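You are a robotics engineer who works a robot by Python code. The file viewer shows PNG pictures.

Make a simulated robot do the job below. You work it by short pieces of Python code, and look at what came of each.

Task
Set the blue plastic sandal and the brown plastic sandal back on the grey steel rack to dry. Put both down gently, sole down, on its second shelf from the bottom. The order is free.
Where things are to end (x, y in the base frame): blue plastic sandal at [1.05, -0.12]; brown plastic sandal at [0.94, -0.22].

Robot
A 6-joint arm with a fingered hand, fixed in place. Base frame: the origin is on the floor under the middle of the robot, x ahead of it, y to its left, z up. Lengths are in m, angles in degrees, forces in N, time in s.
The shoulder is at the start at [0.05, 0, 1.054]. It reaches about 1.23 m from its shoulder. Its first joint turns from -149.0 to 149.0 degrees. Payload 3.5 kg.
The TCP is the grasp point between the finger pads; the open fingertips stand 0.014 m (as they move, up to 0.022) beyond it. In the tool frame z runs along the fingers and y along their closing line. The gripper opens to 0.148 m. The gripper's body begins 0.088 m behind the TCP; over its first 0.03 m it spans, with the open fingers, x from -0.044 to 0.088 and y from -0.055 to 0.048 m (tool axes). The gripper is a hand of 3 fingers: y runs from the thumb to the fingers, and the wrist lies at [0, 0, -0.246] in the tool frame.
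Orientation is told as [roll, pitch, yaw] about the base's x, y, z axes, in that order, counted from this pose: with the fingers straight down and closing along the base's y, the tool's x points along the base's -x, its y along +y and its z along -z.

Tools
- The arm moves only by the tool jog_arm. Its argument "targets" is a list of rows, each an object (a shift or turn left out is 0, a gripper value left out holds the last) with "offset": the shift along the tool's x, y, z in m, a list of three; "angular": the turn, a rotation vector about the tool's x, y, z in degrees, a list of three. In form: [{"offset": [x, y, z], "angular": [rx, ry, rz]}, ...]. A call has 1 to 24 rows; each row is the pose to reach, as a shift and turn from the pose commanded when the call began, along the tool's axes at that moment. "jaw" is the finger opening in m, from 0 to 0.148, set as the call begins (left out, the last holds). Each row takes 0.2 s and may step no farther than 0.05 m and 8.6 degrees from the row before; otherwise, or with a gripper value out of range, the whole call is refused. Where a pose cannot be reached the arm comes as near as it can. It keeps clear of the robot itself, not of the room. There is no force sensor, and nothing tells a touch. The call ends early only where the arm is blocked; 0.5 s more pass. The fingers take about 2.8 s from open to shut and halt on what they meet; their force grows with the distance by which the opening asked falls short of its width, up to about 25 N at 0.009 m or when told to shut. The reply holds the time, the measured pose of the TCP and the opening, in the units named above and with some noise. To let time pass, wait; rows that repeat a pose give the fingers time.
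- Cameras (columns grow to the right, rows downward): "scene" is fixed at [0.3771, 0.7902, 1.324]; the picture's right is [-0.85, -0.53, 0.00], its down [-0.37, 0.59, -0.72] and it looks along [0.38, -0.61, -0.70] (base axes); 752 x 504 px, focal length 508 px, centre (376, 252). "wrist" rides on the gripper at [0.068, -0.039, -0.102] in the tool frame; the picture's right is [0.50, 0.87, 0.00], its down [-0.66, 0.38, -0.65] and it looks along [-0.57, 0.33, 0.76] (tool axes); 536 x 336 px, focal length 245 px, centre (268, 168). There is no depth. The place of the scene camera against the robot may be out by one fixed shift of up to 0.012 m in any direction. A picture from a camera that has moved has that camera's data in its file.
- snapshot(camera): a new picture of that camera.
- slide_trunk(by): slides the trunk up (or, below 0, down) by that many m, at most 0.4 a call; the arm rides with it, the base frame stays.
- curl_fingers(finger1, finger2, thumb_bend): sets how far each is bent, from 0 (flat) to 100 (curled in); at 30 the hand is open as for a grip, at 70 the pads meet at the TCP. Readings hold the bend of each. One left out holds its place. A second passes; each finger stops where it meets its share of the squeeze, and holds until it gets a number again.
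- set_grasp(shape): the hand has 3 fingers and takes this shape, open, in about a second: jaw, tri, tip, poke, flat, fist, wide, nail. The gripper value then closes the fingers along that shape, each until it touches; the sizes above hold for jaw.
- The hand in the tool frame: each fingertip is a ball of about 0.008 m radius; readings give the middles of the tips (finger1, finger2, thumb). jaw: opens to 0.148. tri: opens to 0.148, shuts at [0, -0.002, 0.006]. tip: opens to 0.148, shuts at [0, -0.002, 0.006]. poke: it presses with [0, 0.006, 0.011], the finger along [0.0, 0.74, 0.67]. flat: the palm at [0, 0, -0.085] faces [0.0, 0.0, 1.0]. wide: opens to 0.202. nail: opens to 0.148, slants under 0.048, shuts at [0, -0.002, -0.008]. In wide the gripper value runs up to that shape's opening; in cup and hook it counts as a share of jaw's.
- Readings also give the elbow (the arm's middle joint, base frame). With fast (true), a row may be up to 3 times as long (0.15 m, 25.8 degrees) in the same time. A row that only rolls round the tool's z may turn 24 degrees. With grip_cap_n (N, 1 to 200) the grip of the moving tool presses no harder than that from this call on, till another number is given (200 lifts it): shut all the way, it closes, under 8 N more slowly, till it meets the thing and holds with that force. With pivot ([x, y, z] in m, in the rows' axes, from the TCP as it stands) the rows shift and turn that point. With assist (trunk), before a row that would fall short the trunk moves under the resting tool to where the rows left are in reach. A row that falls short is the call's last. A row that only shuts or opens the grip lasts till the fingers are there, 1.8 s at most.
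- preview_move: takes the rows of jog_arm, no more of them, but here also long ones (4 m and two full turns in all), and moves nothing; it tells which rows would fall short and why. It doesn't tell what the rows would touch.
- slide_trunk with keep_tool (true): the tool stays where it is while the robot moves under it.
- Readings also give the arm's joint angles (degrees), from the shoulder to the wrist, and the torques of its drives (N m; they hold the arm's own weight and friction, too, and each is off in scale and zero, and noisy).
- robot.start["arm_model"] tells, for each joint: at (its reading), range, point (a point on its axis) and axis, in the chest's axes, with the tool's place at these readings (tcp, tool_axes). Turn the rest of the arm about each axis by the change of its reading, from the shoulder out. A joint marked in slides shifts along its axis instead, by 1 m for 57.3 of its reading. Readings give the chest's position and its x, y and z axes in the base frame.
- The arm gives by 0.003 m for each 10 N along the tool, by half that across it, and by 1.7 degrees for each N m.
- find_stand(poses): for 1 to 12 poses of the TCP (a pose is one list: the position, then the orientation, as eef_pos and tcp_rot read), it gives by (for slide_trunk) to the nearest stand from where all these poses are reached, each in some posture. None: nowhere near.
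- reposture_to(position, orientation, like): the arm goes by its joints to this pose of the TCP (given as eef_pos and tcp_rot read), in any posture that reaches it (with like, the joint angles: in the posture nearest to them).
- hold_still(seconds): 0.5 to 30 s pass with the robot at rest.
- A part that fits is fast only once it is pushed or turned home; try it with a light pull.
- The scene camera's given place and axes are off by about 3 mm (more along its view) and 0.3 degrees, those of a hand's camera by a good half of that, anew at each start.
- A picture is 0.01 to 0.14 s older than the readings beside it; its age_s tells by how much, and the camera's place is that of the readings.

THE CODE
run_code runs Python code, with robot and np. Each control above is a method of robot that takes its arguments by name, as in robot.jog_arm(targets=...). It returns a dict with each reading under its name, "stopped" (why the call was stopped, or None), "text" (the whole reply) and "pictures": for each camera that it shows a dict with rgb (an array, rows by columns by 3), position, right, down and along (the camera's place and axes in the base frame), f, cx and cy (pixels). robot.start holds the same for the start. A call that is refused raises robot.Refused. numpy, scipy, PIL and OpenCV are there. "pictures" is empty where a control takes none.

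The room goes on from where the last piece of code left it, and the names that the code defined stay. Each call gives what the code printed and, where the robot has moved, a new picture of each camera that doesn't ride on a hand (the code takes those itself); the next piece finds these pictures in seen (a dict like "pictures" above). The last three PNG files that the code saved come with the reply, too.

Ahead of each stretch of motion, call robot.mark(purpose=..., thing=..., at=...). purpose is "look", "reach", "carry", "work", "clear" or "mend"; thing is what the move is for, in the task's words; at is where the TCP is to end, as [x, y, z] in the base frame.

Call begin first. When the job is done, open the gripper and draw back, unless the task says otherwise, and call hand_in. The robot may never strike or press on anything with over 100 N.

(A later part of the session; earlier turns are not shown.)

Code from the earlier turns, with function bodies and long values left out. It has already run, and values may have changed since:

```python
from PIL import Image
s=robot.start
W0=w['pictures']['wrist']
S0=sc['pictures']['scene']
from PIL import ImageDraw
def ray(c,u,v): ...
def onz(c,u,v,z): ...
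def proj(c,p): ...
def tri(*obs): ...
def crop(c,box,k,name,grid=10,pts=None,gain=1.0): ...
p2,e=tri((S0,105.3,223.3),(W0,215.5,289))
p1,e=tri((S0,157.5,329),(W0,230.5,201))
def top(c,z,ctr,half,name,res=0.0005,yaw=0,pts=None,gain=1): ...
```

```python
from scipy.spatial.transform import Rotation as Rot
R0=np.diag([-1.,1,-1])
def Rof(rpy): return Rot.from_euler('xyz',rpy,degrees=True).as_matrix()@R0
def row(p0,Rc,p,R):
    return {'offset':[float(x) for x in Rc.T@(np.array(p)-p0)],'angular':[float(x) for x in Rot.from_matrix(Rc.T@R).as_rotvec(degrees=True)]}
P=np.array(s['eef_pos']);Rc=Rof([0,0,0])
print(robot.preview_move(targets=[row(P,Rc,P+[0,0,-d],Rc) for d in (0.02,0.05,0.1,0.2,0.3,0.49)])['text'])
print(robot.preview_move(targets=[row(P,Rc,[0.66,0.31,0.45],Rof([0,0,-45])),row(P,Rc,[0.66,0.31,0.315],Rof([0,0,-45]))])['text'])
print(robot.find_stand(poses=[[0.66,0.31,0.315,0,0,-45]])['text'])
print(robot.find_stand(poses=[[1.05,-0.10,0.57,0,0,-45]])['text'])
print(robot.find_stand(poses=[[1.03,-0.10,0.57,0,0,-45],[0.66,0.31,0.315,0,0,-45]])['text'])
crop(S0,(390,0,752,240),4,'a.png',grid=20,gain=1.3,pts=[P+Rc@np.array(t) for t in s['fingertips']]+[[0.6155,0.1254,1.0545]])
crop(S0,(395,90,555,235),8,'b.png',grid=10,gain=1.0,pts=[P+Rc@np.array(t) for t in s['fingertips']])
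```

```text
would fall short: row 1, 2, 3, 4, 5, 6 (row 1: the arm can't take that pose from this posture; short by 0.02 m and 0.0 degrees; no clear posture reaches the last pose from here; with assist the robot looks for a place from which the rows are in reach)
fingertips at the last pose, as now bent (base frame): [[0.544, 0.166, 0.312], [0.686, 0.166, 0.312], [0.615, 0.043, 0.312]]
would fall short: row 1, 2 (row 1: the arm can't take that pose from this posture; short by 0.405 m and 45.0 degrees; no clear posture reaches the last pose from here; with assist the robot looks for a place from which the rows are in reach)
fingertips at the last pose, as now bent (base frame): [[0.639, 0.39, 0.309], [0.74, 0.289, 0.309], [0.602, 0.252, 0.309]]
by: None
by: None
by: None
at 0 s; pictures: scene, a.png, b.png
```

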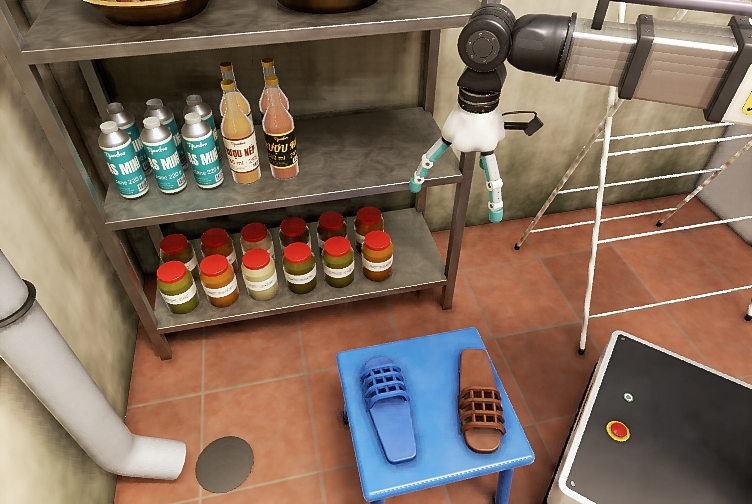

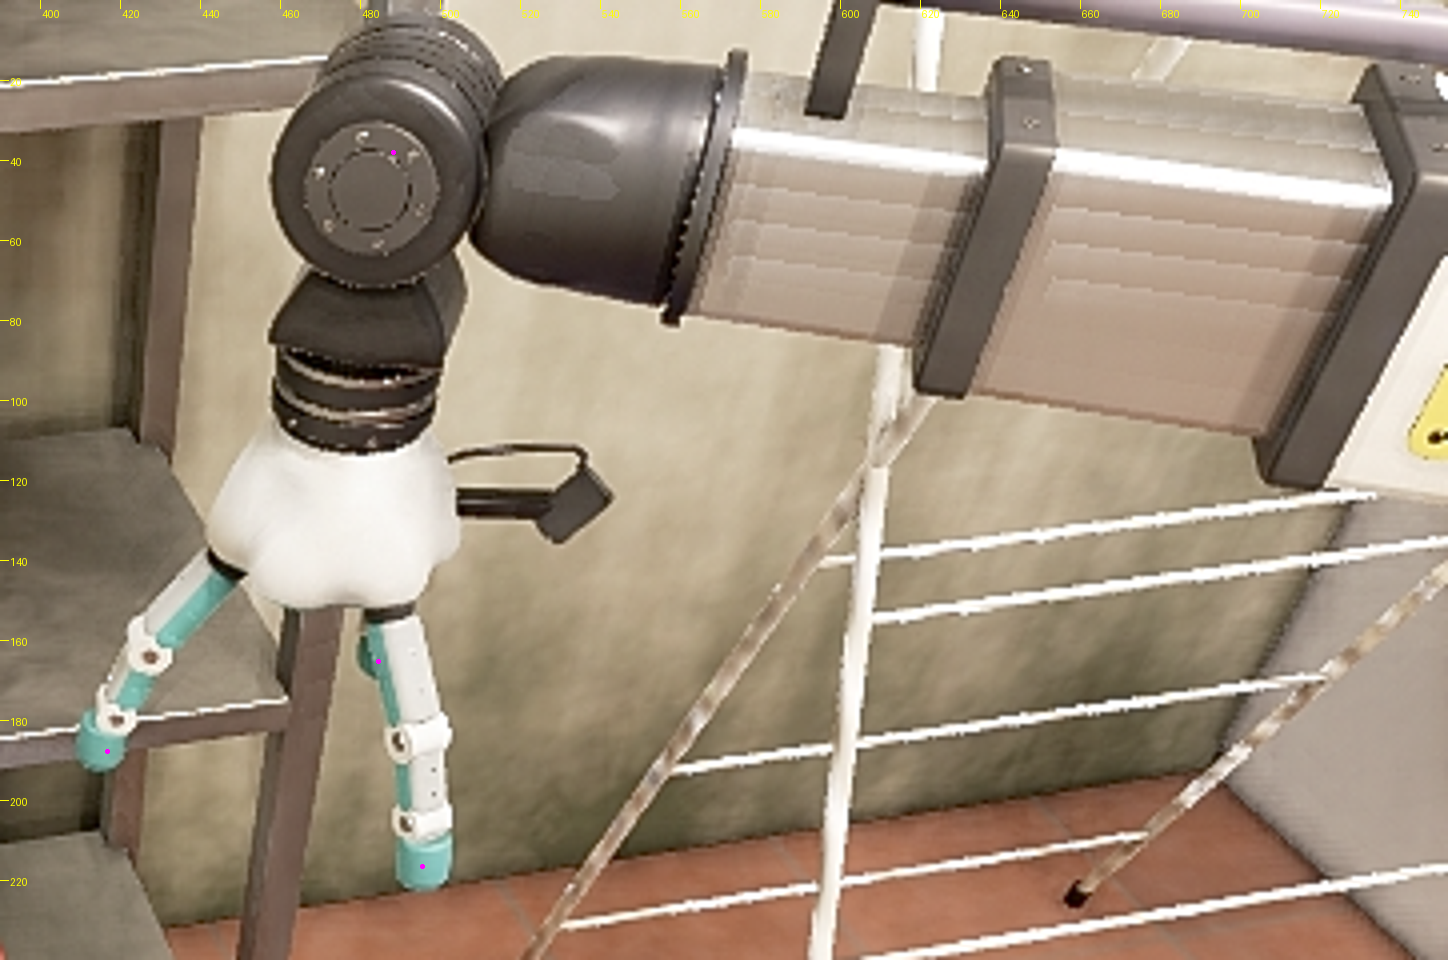

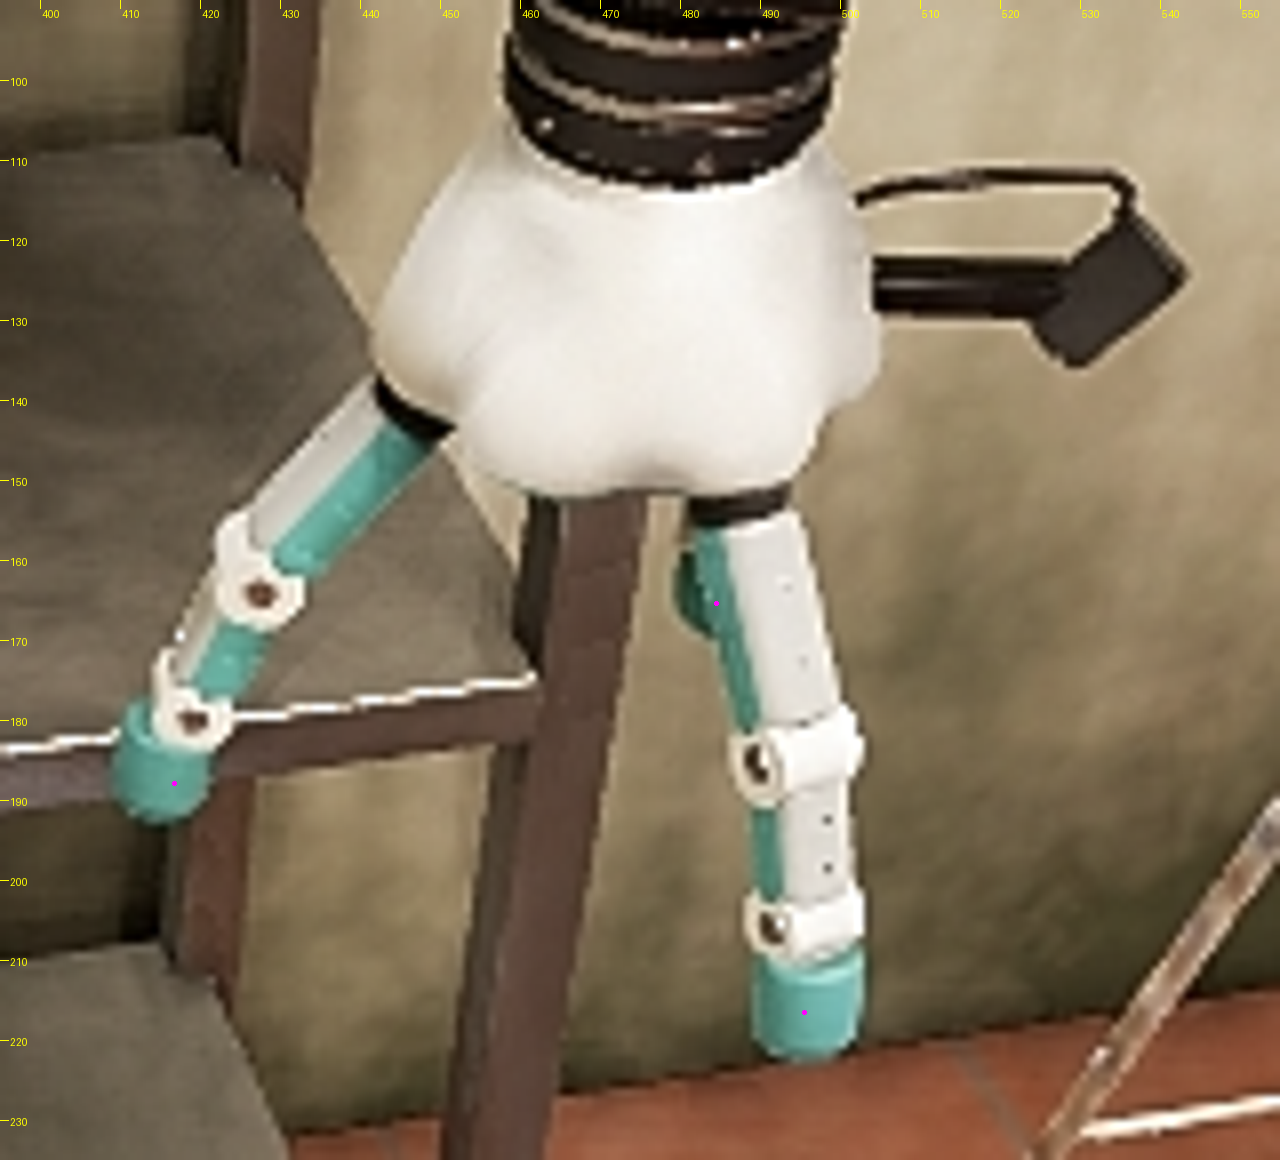

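```python
ax=np.array([0.9763,0.2166,0]); lat=np.array([-0.2166,0.9763,0]); Wr=np.array([0.615,0.1254,1.0545])
def onplane(c,u,v,p0,n):
    o,d=ray(c,u,v); return o+d*((p0-o)@n)/(d@n)
def armc(u,v,l):
    p=onplane(S0,u,v,Wr+lat*l,lat)-Wr; return np.round([p@ax,l,p[2]],4)
for n,(u,v) in dict(disc=(482.5,47.5),discL=(458,45),discB=(483,72),br_baseL=(591.5,28.5),br_baseR=(601,29.5),br_top=(598,0),rodlow=(640,3),rodlow2=(752,17),tubeedge=(575,35),tubebot=(562,78),tubefar=(577,18),colltop=(646,15),collfront=(645,37),collbot=(625,99)).items():
    print(n,[armc(u,v,l) for l in (-0.035,0,0.01,0.035)])
# finger profile (finger 2, radial plane)
rd=np.array([0.866,0.5,0]); nn=np.array([-0.5,0.866,0])
for n,(u,v),o in [('base',(446.5,141),0),('j1',(427.5,164),0.009),('j2',(419,180),0.009),('tip',(415,187),0)]:
    p=onplane(S0,u,v,P+nn*o,nn)-P; print(n,round(p@rd,4),round(-p[2],4))
for tgt,yw in [([0.66,0.31],-45),([0.50,0.18],-61),([1.03,-0.10],-45),([1.05,-0.10],-45),([0.94,-0.20],-45)]:
    print(tgt,robot.preview_move(targets=[row(P,Rc,tgt+[P[2]],Rof([0,0,yw]))])['text'])
for z in (0.308,0.408,0.508,0.558,0.608,0.758):
    print(z,robot.find_stand(poses=[[0.66,0.31,z,0,0,-45]])['text'])
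# shelf 3 lip
dep=np.array([0.7071,-0.7071,0]); alo=np.array([0.7071,0.7071,0]); F=np.array([0.767,-0.248,0])
for u,v in [(21.5,51.5),(30,64.5),(250,32.5),(250,46),(440,17),(440,28.5),(105.3,223.3),(112,229.5),(300,197),(300,204.5),(461,174),(461,182.5),(461,152),(474,155)]:
    p=onplane(S0,u,v,F,dep); print((u,v),round((p-F)@alo,4),round(p[2],4))
```

```text
disc [array([ 0.011 , -0.035 , -0.0276]), array([ 0.0062,  0.    , -0.0135]), array([ 0.0049,  0.01  , -0.0094]), array([0.0015, 0.035 , 0.0007])]
discL [array([ 0.0466, -0.035 , -0.0289]), array([ 0.0402,  0.    , -0.0147]), array([ 0.0384,  0.01  , -0.0106]), array([ 0.0338,  0.035 , -0.0005])]
discB [array([ 0.005 , -0.035 , -0.0631]), array([ 0.0006,  0.    , -0.0473]), array([-0.0007,  0.01  , -0.0428]), array([-0.0039,  0.035 , -0.0314])]
br_baseL [array([-0.1262, -0.035 ,  0.0161]), array([-0.1244,  0.    ,  0.0281]), array([-0.1239,  0.01  ,  0.0316]), array([-0.1226,  0.035 ,  0.0402])]
br_baseR [array([-0.138 , -0.035 ,  0.0163]), array([-0.1357,  0.    ,  0.0283]), array([-0.135 ,  0.01  ,  0.0318]), array([-0.1333,  0.035 ,  0.0404])]
br_top [array([-0.1242, -0.035 ,  0.0509]), array([-0.1225,  0.    ,  0.0613]), array([-0.122 ,  0.01  ,  0.0643]), array([-0.1208,  0.035 ,  0.0717])]
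rodlow [array([-0.1733, -0.035 ,  0.0527]), array([-0.1692,  0.    ,  0.063 ]), array([-0.1681,  0.01  ,  0.066 ]), array([-0.1652,  0.035 ,  0.0734])]
rodlow2 [array([-0.2978, -0.035 ,  0.0507]), array([-0.2878,  0.    ,  0.0611]), array([-0.2849,  0.01  ,  0.0641]), array([-0.2778,  0.035 ,  0.0715])]
tubeedge [array([-0.1082, -0.035 ,  0.0054]), array([-0.1073,  0.    ,  0.018 ]), array([-0.107 ,  0.01  ,  0.0215]), array([-0.1063,  0.035 ,  0.0305])]
tubebot [array([-0.1063, -0.035 , -0.0548]), array([-0.1055,  0.    , -0.0394]), array([-0.1052,  0.01  , -0.035 ]), array([-0.1046,  0.035 , -0.0239])]
tubefar [array([-0.1051, -0.035 ,  0.0268]), array([-0.1043,  0.    ,  0.0384]), array([-0.1041,  0.01  ,  0.0417]), array([-0.1035,  0.035 ,  0.0499])]
colltop [array([-0.1847, -0.035 ,  0.0398]), array([-0.1801,  0.    ,  0.0507]), array([-0.1788,  0.01  ,  0.0539]), array([-0.1755,  0.035 ,  0.0617])]
collfront [array([-0.1925, -0.035 ,  0.0137]), array([-0.1875,  0.    ,  0.0259]), array([-0.1861,  0.01  ,  0.0294]), array([-0.1826,  0.035 ,  0.0381])]
collbot [array([-0.1957, -0.035 , -0.0713]), array([-0.1906,  0.    , -0.0551]), array([-0.1892,  0.01  , -0.0505]), array([-0.1855,  0.035 , -0.0389])]
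base 0.041 -0.0864
j1 0.0684 -0.0489
j2 0.0801 -0.0171
tip 0.0854 0.0041
[0.66, 0.31] every row is in reach
fingertips at the last pose, as now bent (base frame): [[0.639, 0.39, 0.802], [0.74, 0.289, 0.802], [0.602, 0.252, 0.802]]
[0.5, 0.18] every row is in reach
fingertips at the last pose, as now bent (base frame): [[0.502, 0.262, 0.802], [0.571, 0.138, 0.802], [0.429, 0.141, 0.802]]
[1.03, -0.1] every row is in reach
fingertips at the last pose, as now bent (base frame): [[1.009, -0.02, 0.802], [1.11, -0.121, 0.802], [0.972, -0.158, 0.802]]
[1.05, -0.1] would fall short: row 1 (row 1: joint 2, 3 at its end (1 is at the shoulder); short by 0.013 m and 1.0 degrees; no clear posture reaches the last pose from here; with assist the robot looks for a place from which the rows are in reach)
fingertips at the last pose, as now bent (base frame): [[1.029, -0.02, 0.802], [1.13, -0.121, 0.802], [0.992, -0.158, 0.802]]
[0.94, -0.2] every row is in reach
fingertips at the last pose, as now bent (base frame): [[0.919, -0.12, 0.802], [1.02, -0.221, 0.802], [0.882, -0.258, 0.802]]
0.308 by: -0.5
0.408 by: -0.4
0.508 by: -0.3
0.558 by: None
0.608 by: -0.2
0.758 by: None
(21.5, 51.5) 0.8699 0.952
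(30, 64.5) 0.8665 0.9281
(250, 32.5) 0.4715 0.9511
(250, 46) 0.4758 0.9259
(440, 17) 0.0938 0.9497
(440, 28.5) 0.0917 0.9269
(105.3, 223.3) 0.8707 0.5504
(112, 229.5) 0.8631 0.5297
(300, 197) 0.4186 0.5483
(300, 204.5) 0.421 0.5251
(461, 174) -0.0 0.5504
(461, 182.5) -0.0034 0.5227
(461, 152) 0.0084 0.6184
(474, 155) -0.0281 0.6042
at 0 s; pictures: scene
```

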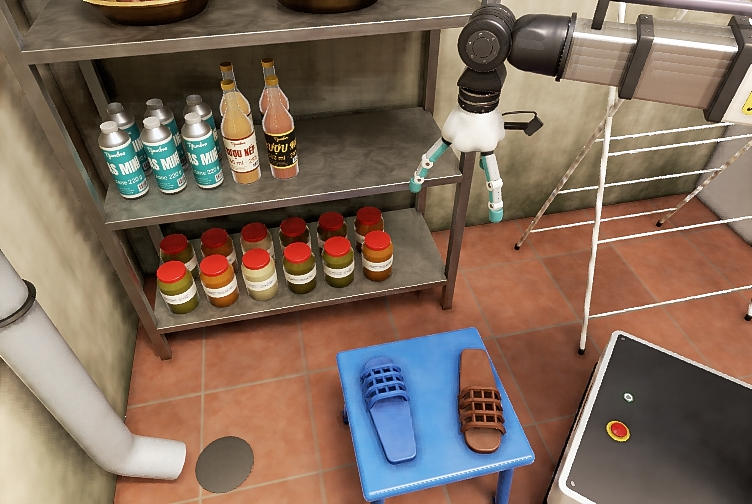

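```python
def show(r): print(r['text'])
def snaps():
    return robot.snapshot(camera='scene')['pictures']['scene'], robot.snapshot(camera='wrist')['pictures']['wrist']
robot.mark(purpose='reach',thing='blue plastic sandal',at=[0.633,0.342,0.318])
r=robot.slide_trunk(by=-0.36); show(r)
S1,W1=snaps()
Image.fromarray(W1['rgb']).resize((1608,1008),Image.BICUBIC).save('a.png')
top(W1,0.312,(0.6,0.25),0.28,'b.png')
print({a:b for a,b in W1.items() if a!='rgb'})
```

```text
t: 4.4
eef_pos: [0.6159, 0.1252, 0.4478]
tcp_rot: [-0.1, 0.0, 0.0]
gripper_width: 0.1477
shape: jaw
bend: [30.0, 30.0, 30.0]
fingertips: [[0.071, 0.0409, 0.0057], [-0.0716, 0.0407, 0.0063], [-0.0008, -0.0818, 0.0062]]
joint angles: [-12.5, 0.0, 4.7, 3.3, 0.0, -90.0, -77.5]
joint torques: [-0.11, 0.02, 0.1, 0.23, -0.03, -0.04, 0.02]
elbow: [0.5177, 0.1003, 0.6934]
trunk travel left (down, up): [-0.209, 0.761]
chest position: [-0.0001, -0.0002, 0.6941]
chest axes: [[1.0, 0.0, -0.0001], [0.0, 1.0, -0.0001], [0.0001, 0.0001, 1.0]]
{'position': array([0.5485, 0.0865, 0.5498]), 'right': array([-0.4978,  0.8673,  0.0003]), 'down': array([0.6562, 0.3764, 0.654 ]), 'along': array([ 0.5671,  0.3258, -0.7565]), 'f': 245.4, 'cx': 268.0, 'cy': 168.0, 'age_s': 0.12}
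at 4 s; pictures: scene, a.png, b.png
```

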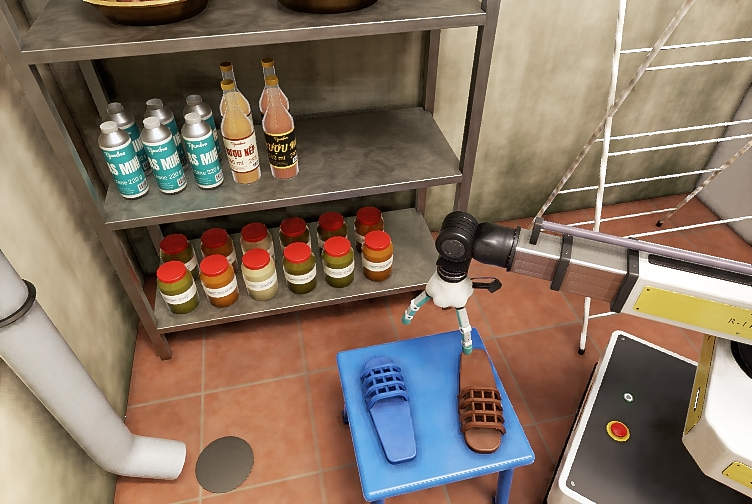

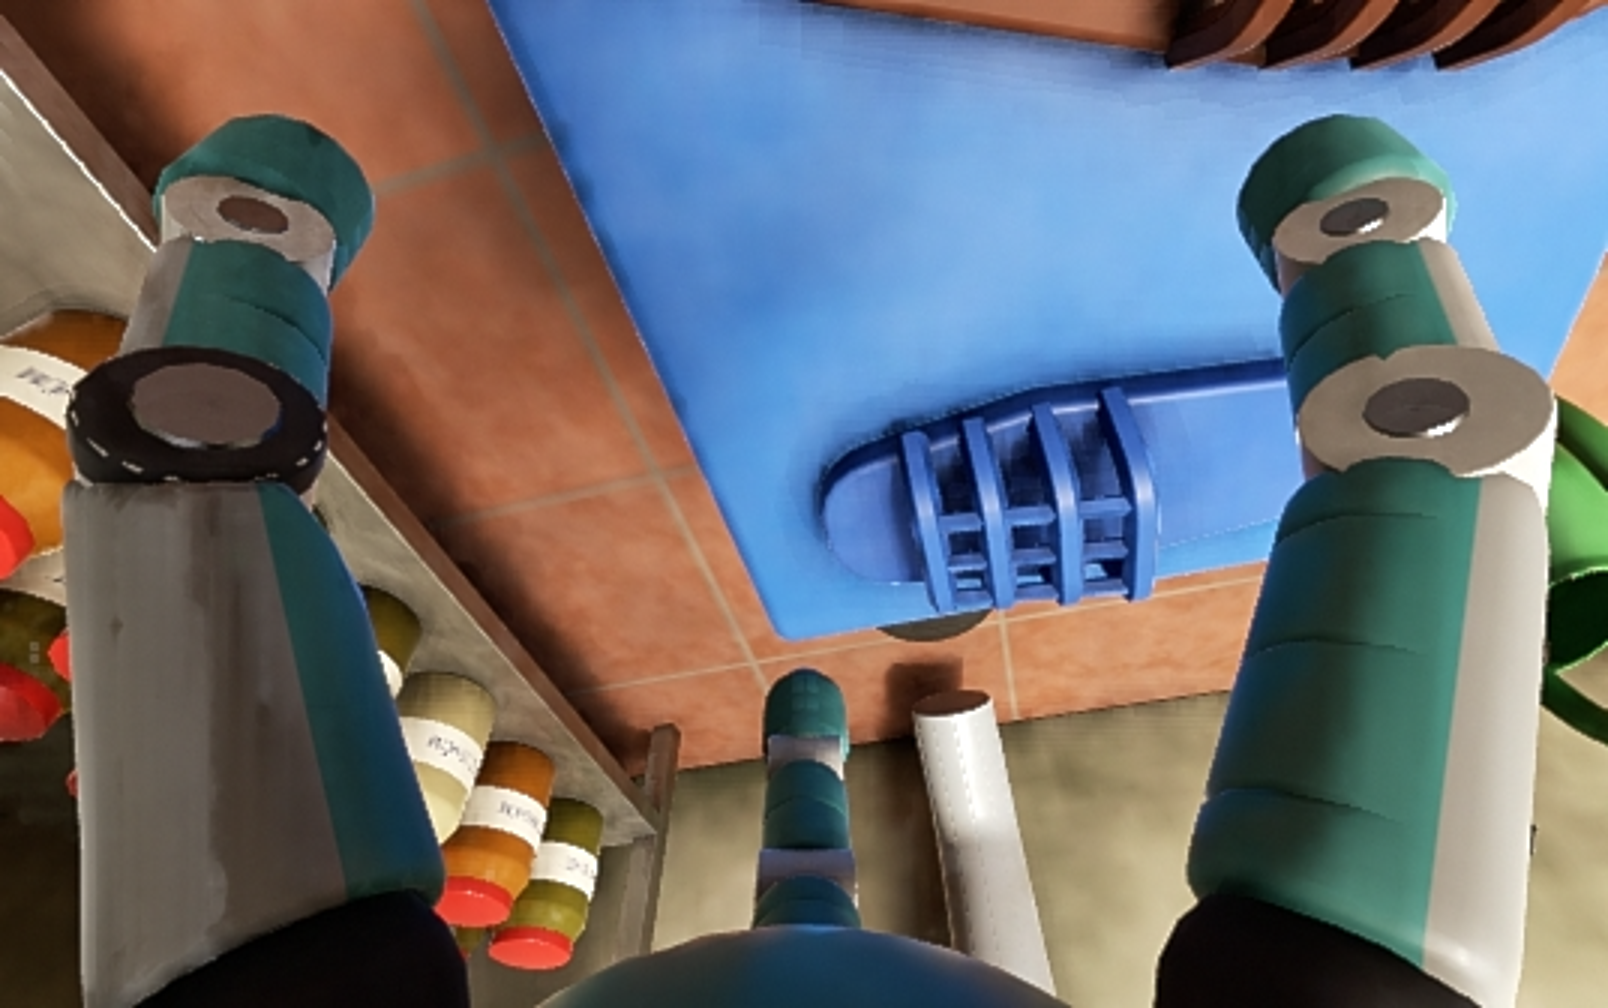

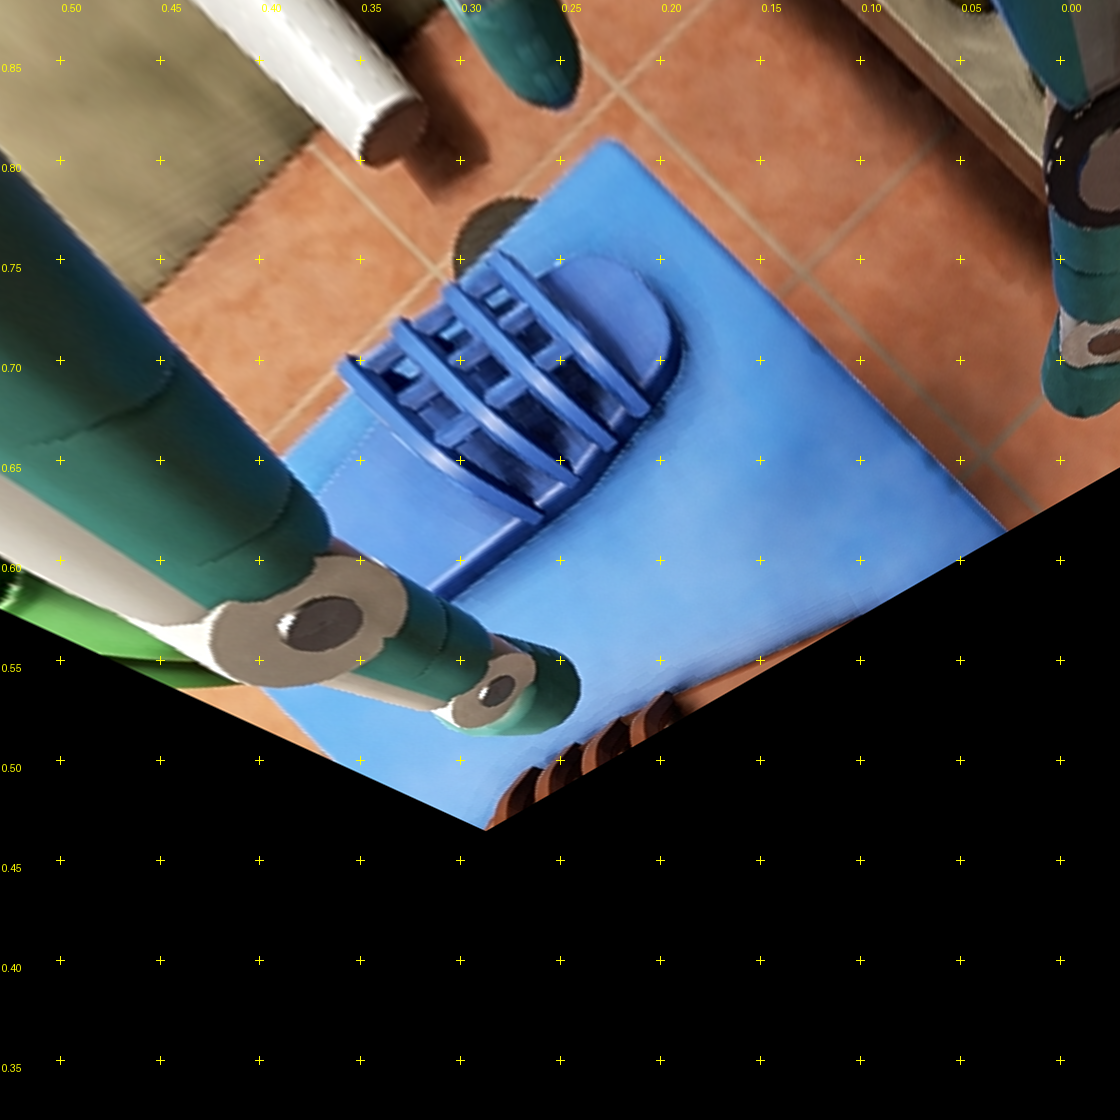

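```python
crop(W1,(245,105,440,220),8,'a.png',gain=1.2)
crop(S1,(420,195,660,330),6,'b.png',gain=1.3)
print('corner',tri((W0,263.5,109.8),(W1,261.5,213)))
print('corner',tri((W0,263.5,109.8),(W1,261.5,213),(S0,336.7,354)))
ims=[top(c,0.312,(0.652,0.297),0.15,None,res=0.0004,yaw=-45.7) .crop((175,0,575,750)) for c in (S0,W0,W1)]
im=Image.new('RGB',(1200,750))
for i,a in enumerate(ims): im.paste(a,(400*i,0))
im.save('c.png')
```

```text
corner (array([0.834 , 0.2374, 0.2907]), [array([0.2, 0. ]), array([-0.3, -0. ])])
corner (array([0.8351, 0.2381, 0.2891]), [array([0.2, 0.2]), array([-0.2, -0.3]), array([ 0.1, -0.1])])
at 4 s; pictures: a.png, b.png, c.png
```

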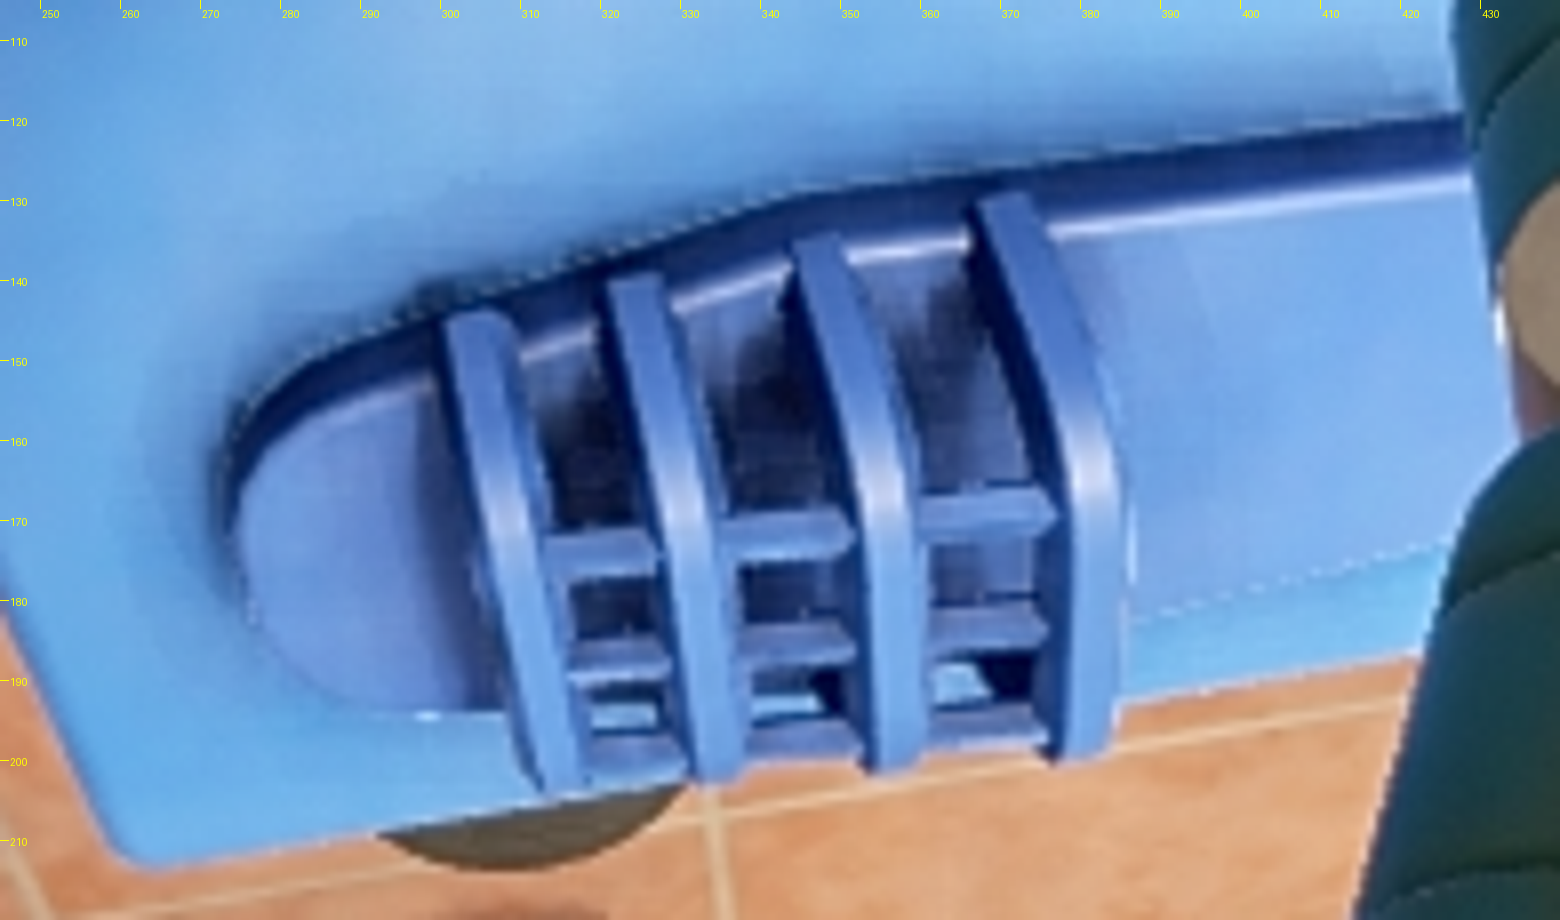

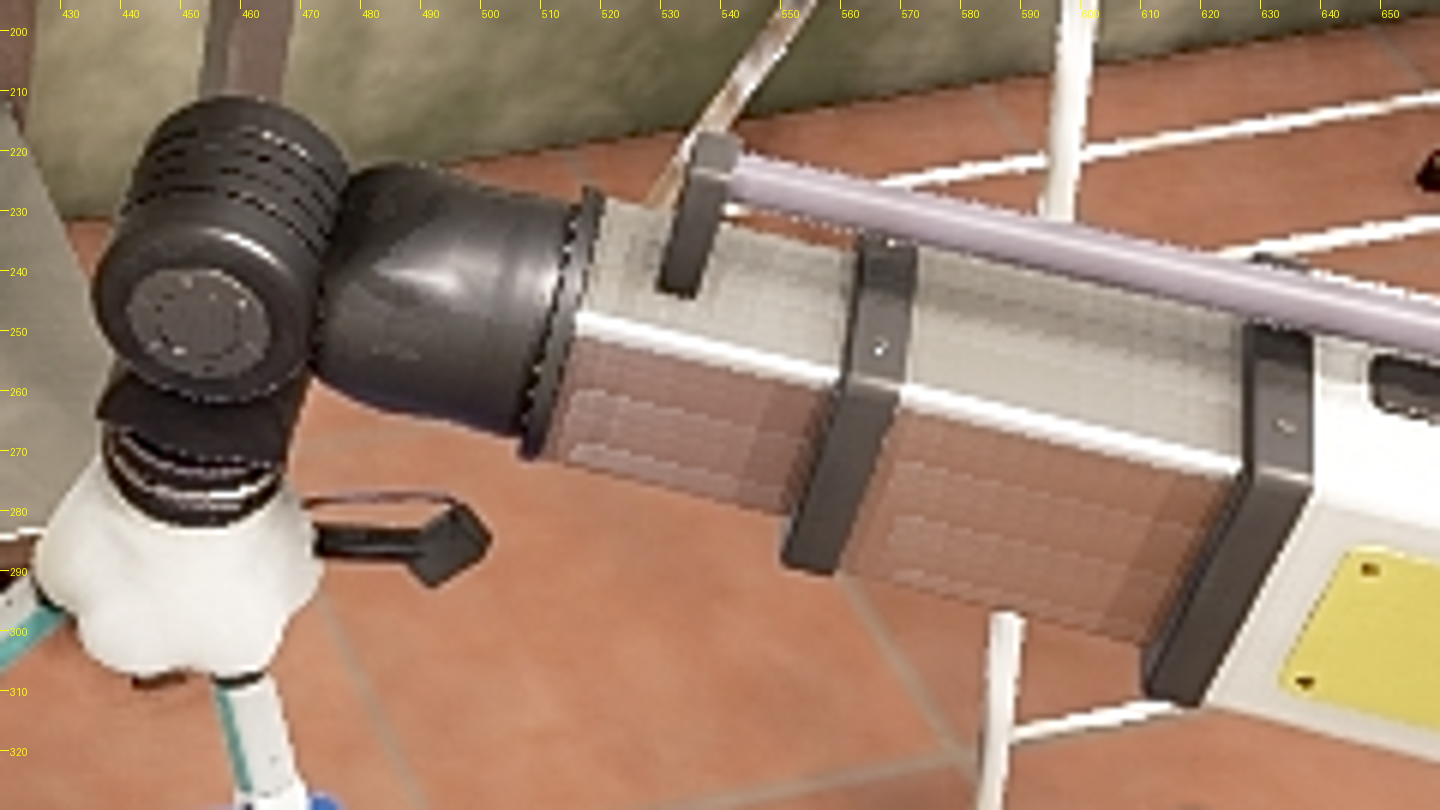

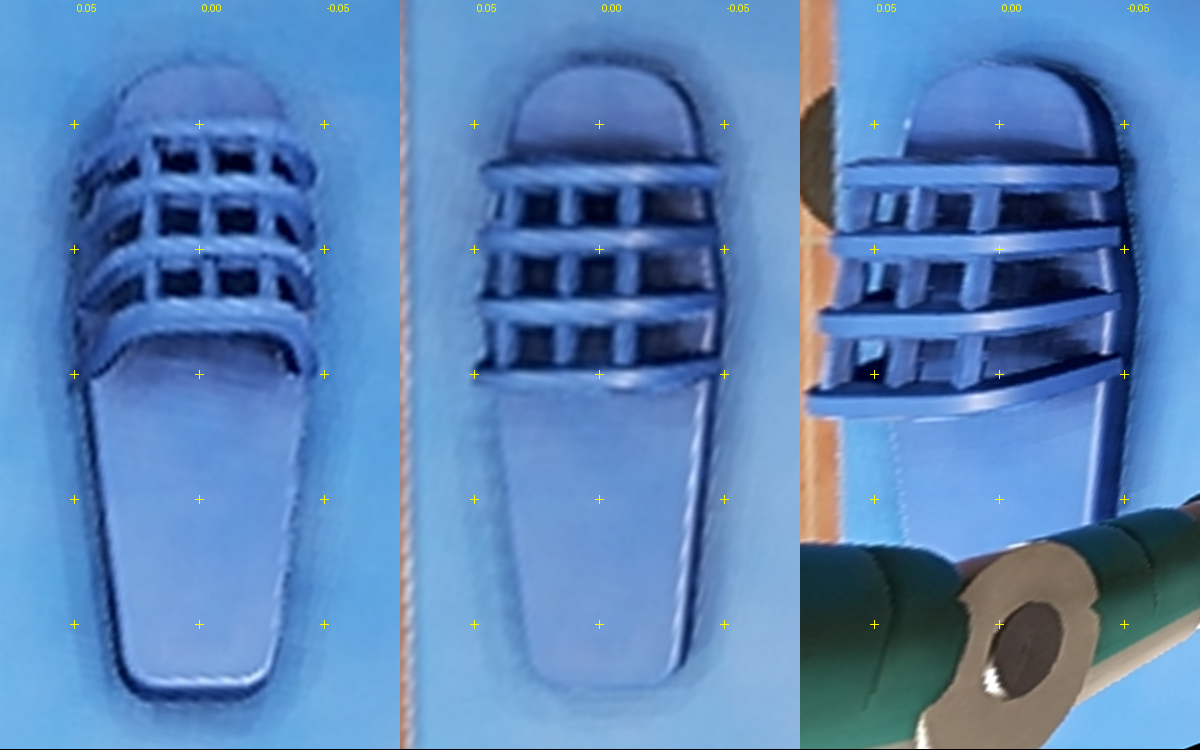

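```python
def Rz(a): return Rot.from_euler('z',a,degrees=True).as_matrix()
def Ry(a): return Rot.from_euler('y',a,degrees=True).as_matrix()
cmd={'p':np.array([0.6155,0.1254,0.448]),'R':Rof([0,0,0])}
def plan(way,R1,n=None,vmax=0.04,wmax=6.5):
    # way: list of xy points (after the present one); the wrist's height stays
    from scipy.interpolate import CubicSpline
    p0,Rc=cmd['p'],cmd['R']
    pts=np.array([p0[:2]]+[np.array(w[:2]) for w in way])
    d=np.r_[0,np.cumsum(np.linalg.norm(np.diff(pts,axis=0),axis=1))]
    L=d[-1]; cs=CubicSpline(d/L,pts,bc_type='natural')
    rv=Rot.from_matrix(R1@Rc.T).as_rotvec(); A=np.degrees(np.linalg.norm(rv))
    if n is None: n=int(min(24,max(3,np.ceil(1.57*L/vmax),np.ceil(1.57*A/wmax))))
    rows=[];poses=[]
    zw=p0[2]-0.246*Rc[2,2]
    for i in range(1,n+1):
        t=0.5-0.5*np.cos(np.pi*i/n)
        R=Rot.from_rotvec(rv*t).as_matrix()@Rc
        p=np.r_[cs(t),zw+0.246*R[2,2]]
        rows.append(row(p0,Rc,p,R));poses.append((p,R))
    return rows,poses
def go(rows,poses,**k):
    r=robot.jog_arm(targets=rows,**k); cmd['p'],cmd['R']=poses[-1][0].copy(),poses[-1][1].copy()
    print(r['stopped']); show(r); return r
def slide(by):
    r=robot.slide_trunk(by=by); cmd['p'][2]+=by; print(r['stopped']); show(r); return r
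cB=np.array([0.652,0.297,0]); psiB=-45.8
gB=cB+Rz(psiB)@np.array([-0.037,0.0165,0]); RgB=Rz(psiB)@Ry(-2)@Rz(6.5)@R0
print(gB)
# check the placing pose's reach (height doesn't matter for it)
for c in ([1.05,-0.12],[1.055,-0.125],[1.058,-0.128],[1.061,-0.131]):
    g=np.r_[c,0]+Rz(-45)@np.array([-0.037,0.0165,0]); g[2]=0.448
    print(c,g,robot.preview_move(targets=[row(cmd['p'],cmd['R'],g,Rz(-45)@Ry(-2)@Rz(6.5)@R0)])['text'][:150])
rows,poses=plan([gB],RgB)
pv=robot.preview_move(targets=rows)['text'];print(len(rows),pv)
if pv.startswith('every'):
    r=go(rows,poses)
    S2,W2=snaps()
    Image.fromarray(W2['rgb']).resize((1608,1008),Image.BICUBIC).save('a.png')
    tips=[np.array(r['eef_pos'])+Rof(r['tcp_rot'])@np.array(t) for t in r['fingertips']]
    top(W2,0.312,(0.652,0.297),0.16,'b.png',res=0.0003,yaw=psiB,pts=tips)
```

```text
[0.638 0.335 0.   ]
[1.05, -0.12] [ 1.0355 -0.0822  0.448 ] every row is in reach
fingertips at the last pose, as now bent (base frame): [[1.006, -0.006, 0.44], [1.117, -0.094, 0.445], [0.985, -0.147, 0.443]]
[1.055, -0.125] [ 1.0405 -0.0872  0.448 ] every row is in reach
fingertips at the last pose, as now bent (base frame): [[1.011, -0.011, 0.44], [1.122, -0.099, 0.445], [0.99, -0.152, 0.443]]
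[1.058, -0.128] [ 1.0435 -0.0902  0.448 ] every row is in reach
fingertips at the last pose, as now bent (base frame): [[1.014, -0.014, 0.44], [1.125, -0.102, 0.445], [0.993, -0.155, 0.443]]
[1.061, -0.131] [ 1.0465 -0.0932  0.448 ] every row is in reach
fingertips at the last pose, as now bent (base frame): [[1.017, -0.017, 0.44], [1.128, -0.105, 0.445], [0.996, -0.158, 0.443]]
10 every row is in reach
fingertips at the last pose, as now bent (base frame): [[0.609, 0.412, 0.44], [0.719, 0.322, 0.445], [0.586, 0.271, 0.443]]
None
t: 6.8
eef_pos: [0.637, 0.335, 0.4486]
tcp_rot: [-0.3, -2.0, -39.5]
gripper_width: 0.1477
shape: jaw
bend: [30.0, 30.0, 30.0]
fingertips: [[0.071, 0.0409, 0.0057], [-0.0716, 0.0407, 0.0063], [-0.0008, -0.0818, 0.0062]]
joint angles: [-30.5, 0.0, 7.4, 6.0, -2.1, -89.5, -20.0]
joint torques: [0.29, 0.02, 0.69, 0.68, 0.05, 0.08, 0.04]
elbow: [0.5444, 0.2908, 0.6945]
joints allow a turn about the tool's z of: [190.0, -150.0]
trunk travel left (down, up): [-0.209, 0.761]
chest position: [-0.0001, -0.0002, 0.6945]
chest axes: [[1.0, 0.0, 0.0], [0.0, 1.0, -0.0001], [0.0, 0.0001, 1.0]]
at 7 s; pictures: scene, a.png, b.png
```

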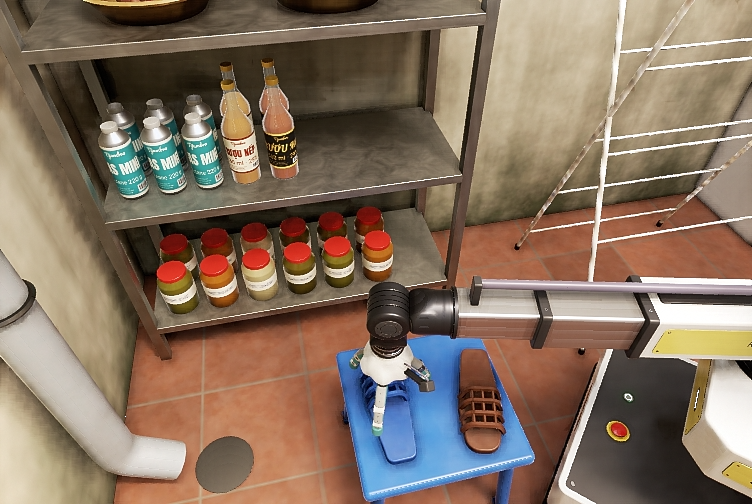

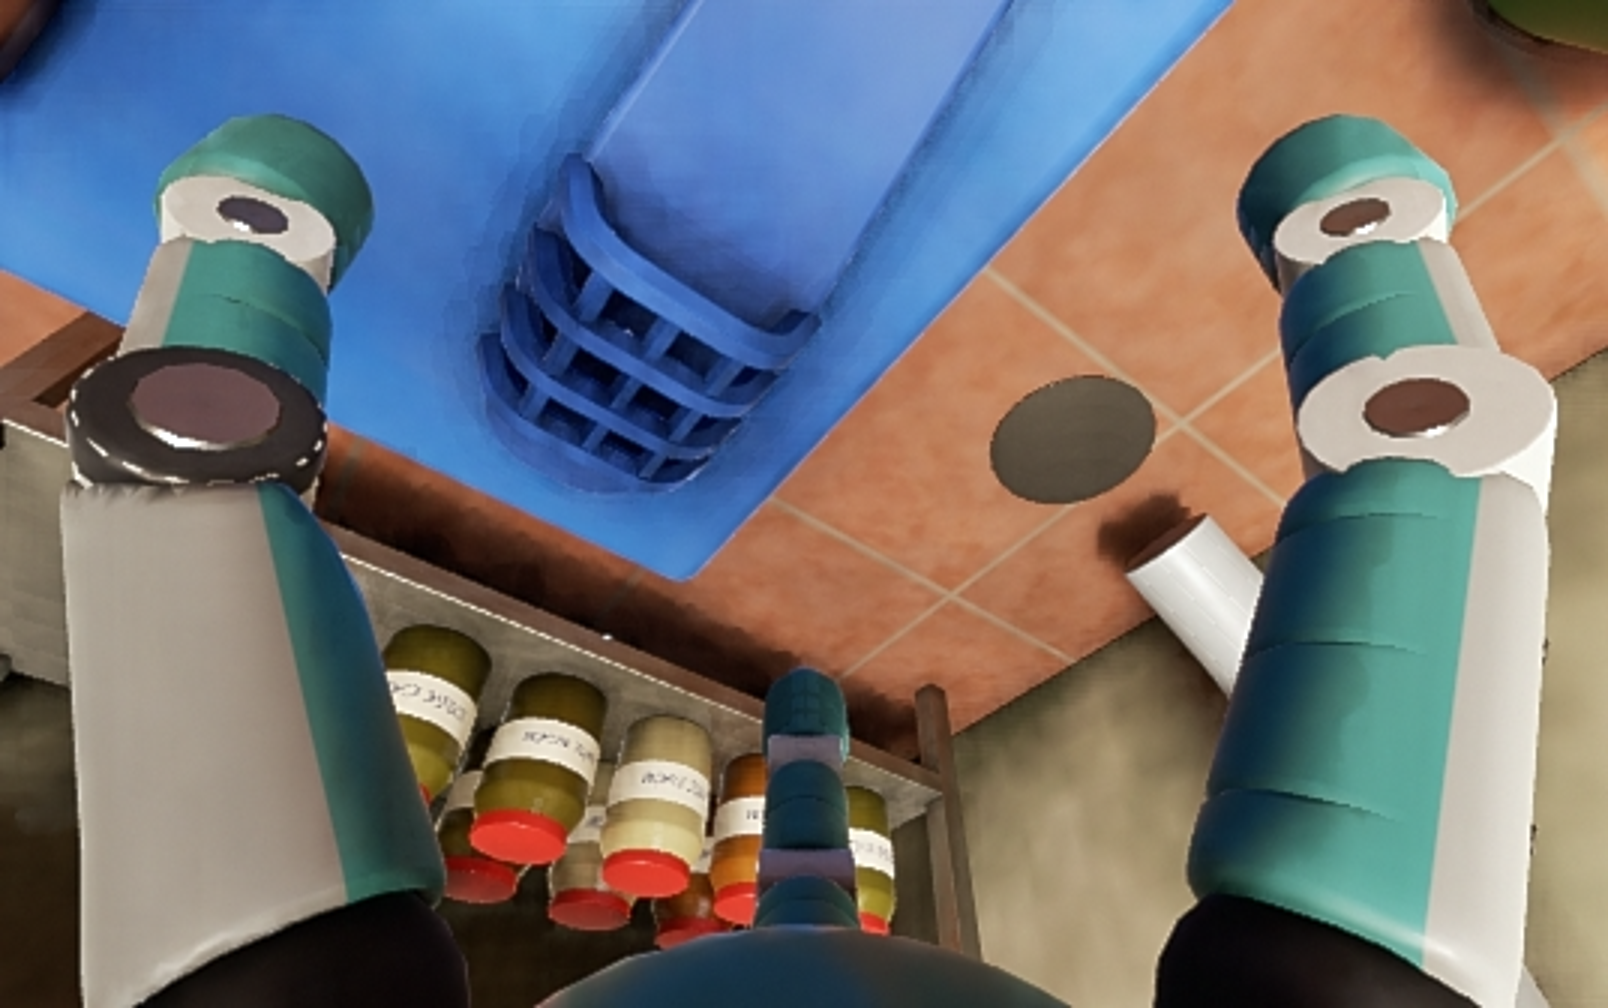

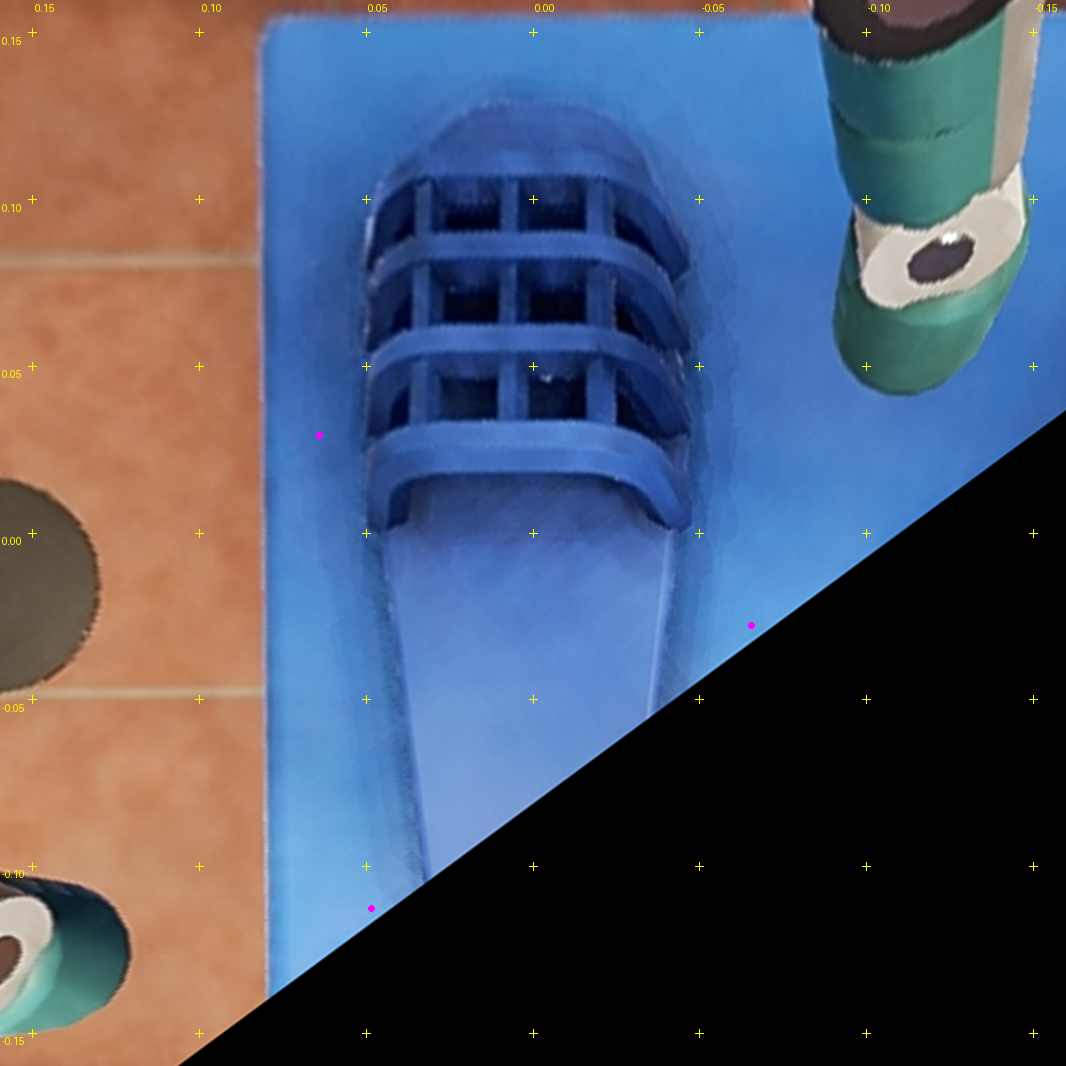

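```python
r=slide(-0.130)
S3,W3=snaps()
Image.fromarray(W3['rgb']).resize((1608,1008),Image.BICUBIC).save('a.png')
def tipsof(r): return [np.array(r['eef_pos'])+Rof(r['tcp_rot'])@np.array(t) for t in r['fingertips']]
print(tipsof(r))
top(W3,0.315,(0.652,0.297),0.16,'b.png',res=0.0003,yaw=psiB,pts=tipsof(r))
crop(S3,(330,340,450,480),8,'c.png')
```

```text
None
t: 8.8
eef_pos: [0.6378, 0.335, 0.3189]
tcp_rot: [-0.2, -2.1, -39.4]
gripper_width: 0.1477
shape: jaw
bend: [30.0, 30.0, 30.0]
fingertips: [[0.071, 0.0409, 0.0057], [-0.0716, 0.0407, 0.0063], [-0.0008, -0.0818, 0.0062]]
joint angles: [-30.5, 0.0, 7.4, 6.0, -2.0, -89.5, -20.1]
joint torques: [-0.08, 0.02, -0.11, -0.02, -0.02, -0.04, 0.01]
elbow: [0.5457, 0.2913, 0.5611]
trunk travel left (down, up): [-0.079, 0.891]
chest position: [0.0005, 0.0002, 0.5634]
chest axes: [[1.0, 0.0, 0.0], [0.0, 1.0, -0.0001], [0.0, 0.0001, 1.0]]
[array([0.6091, 0.4115, 0.3105]), array([0.7191, 0.3209, 0.3151]), array([0.5867, 0.2711, 0.313 ])]
at 9 s; pictures: scene, a.png, b.png, c.png
```

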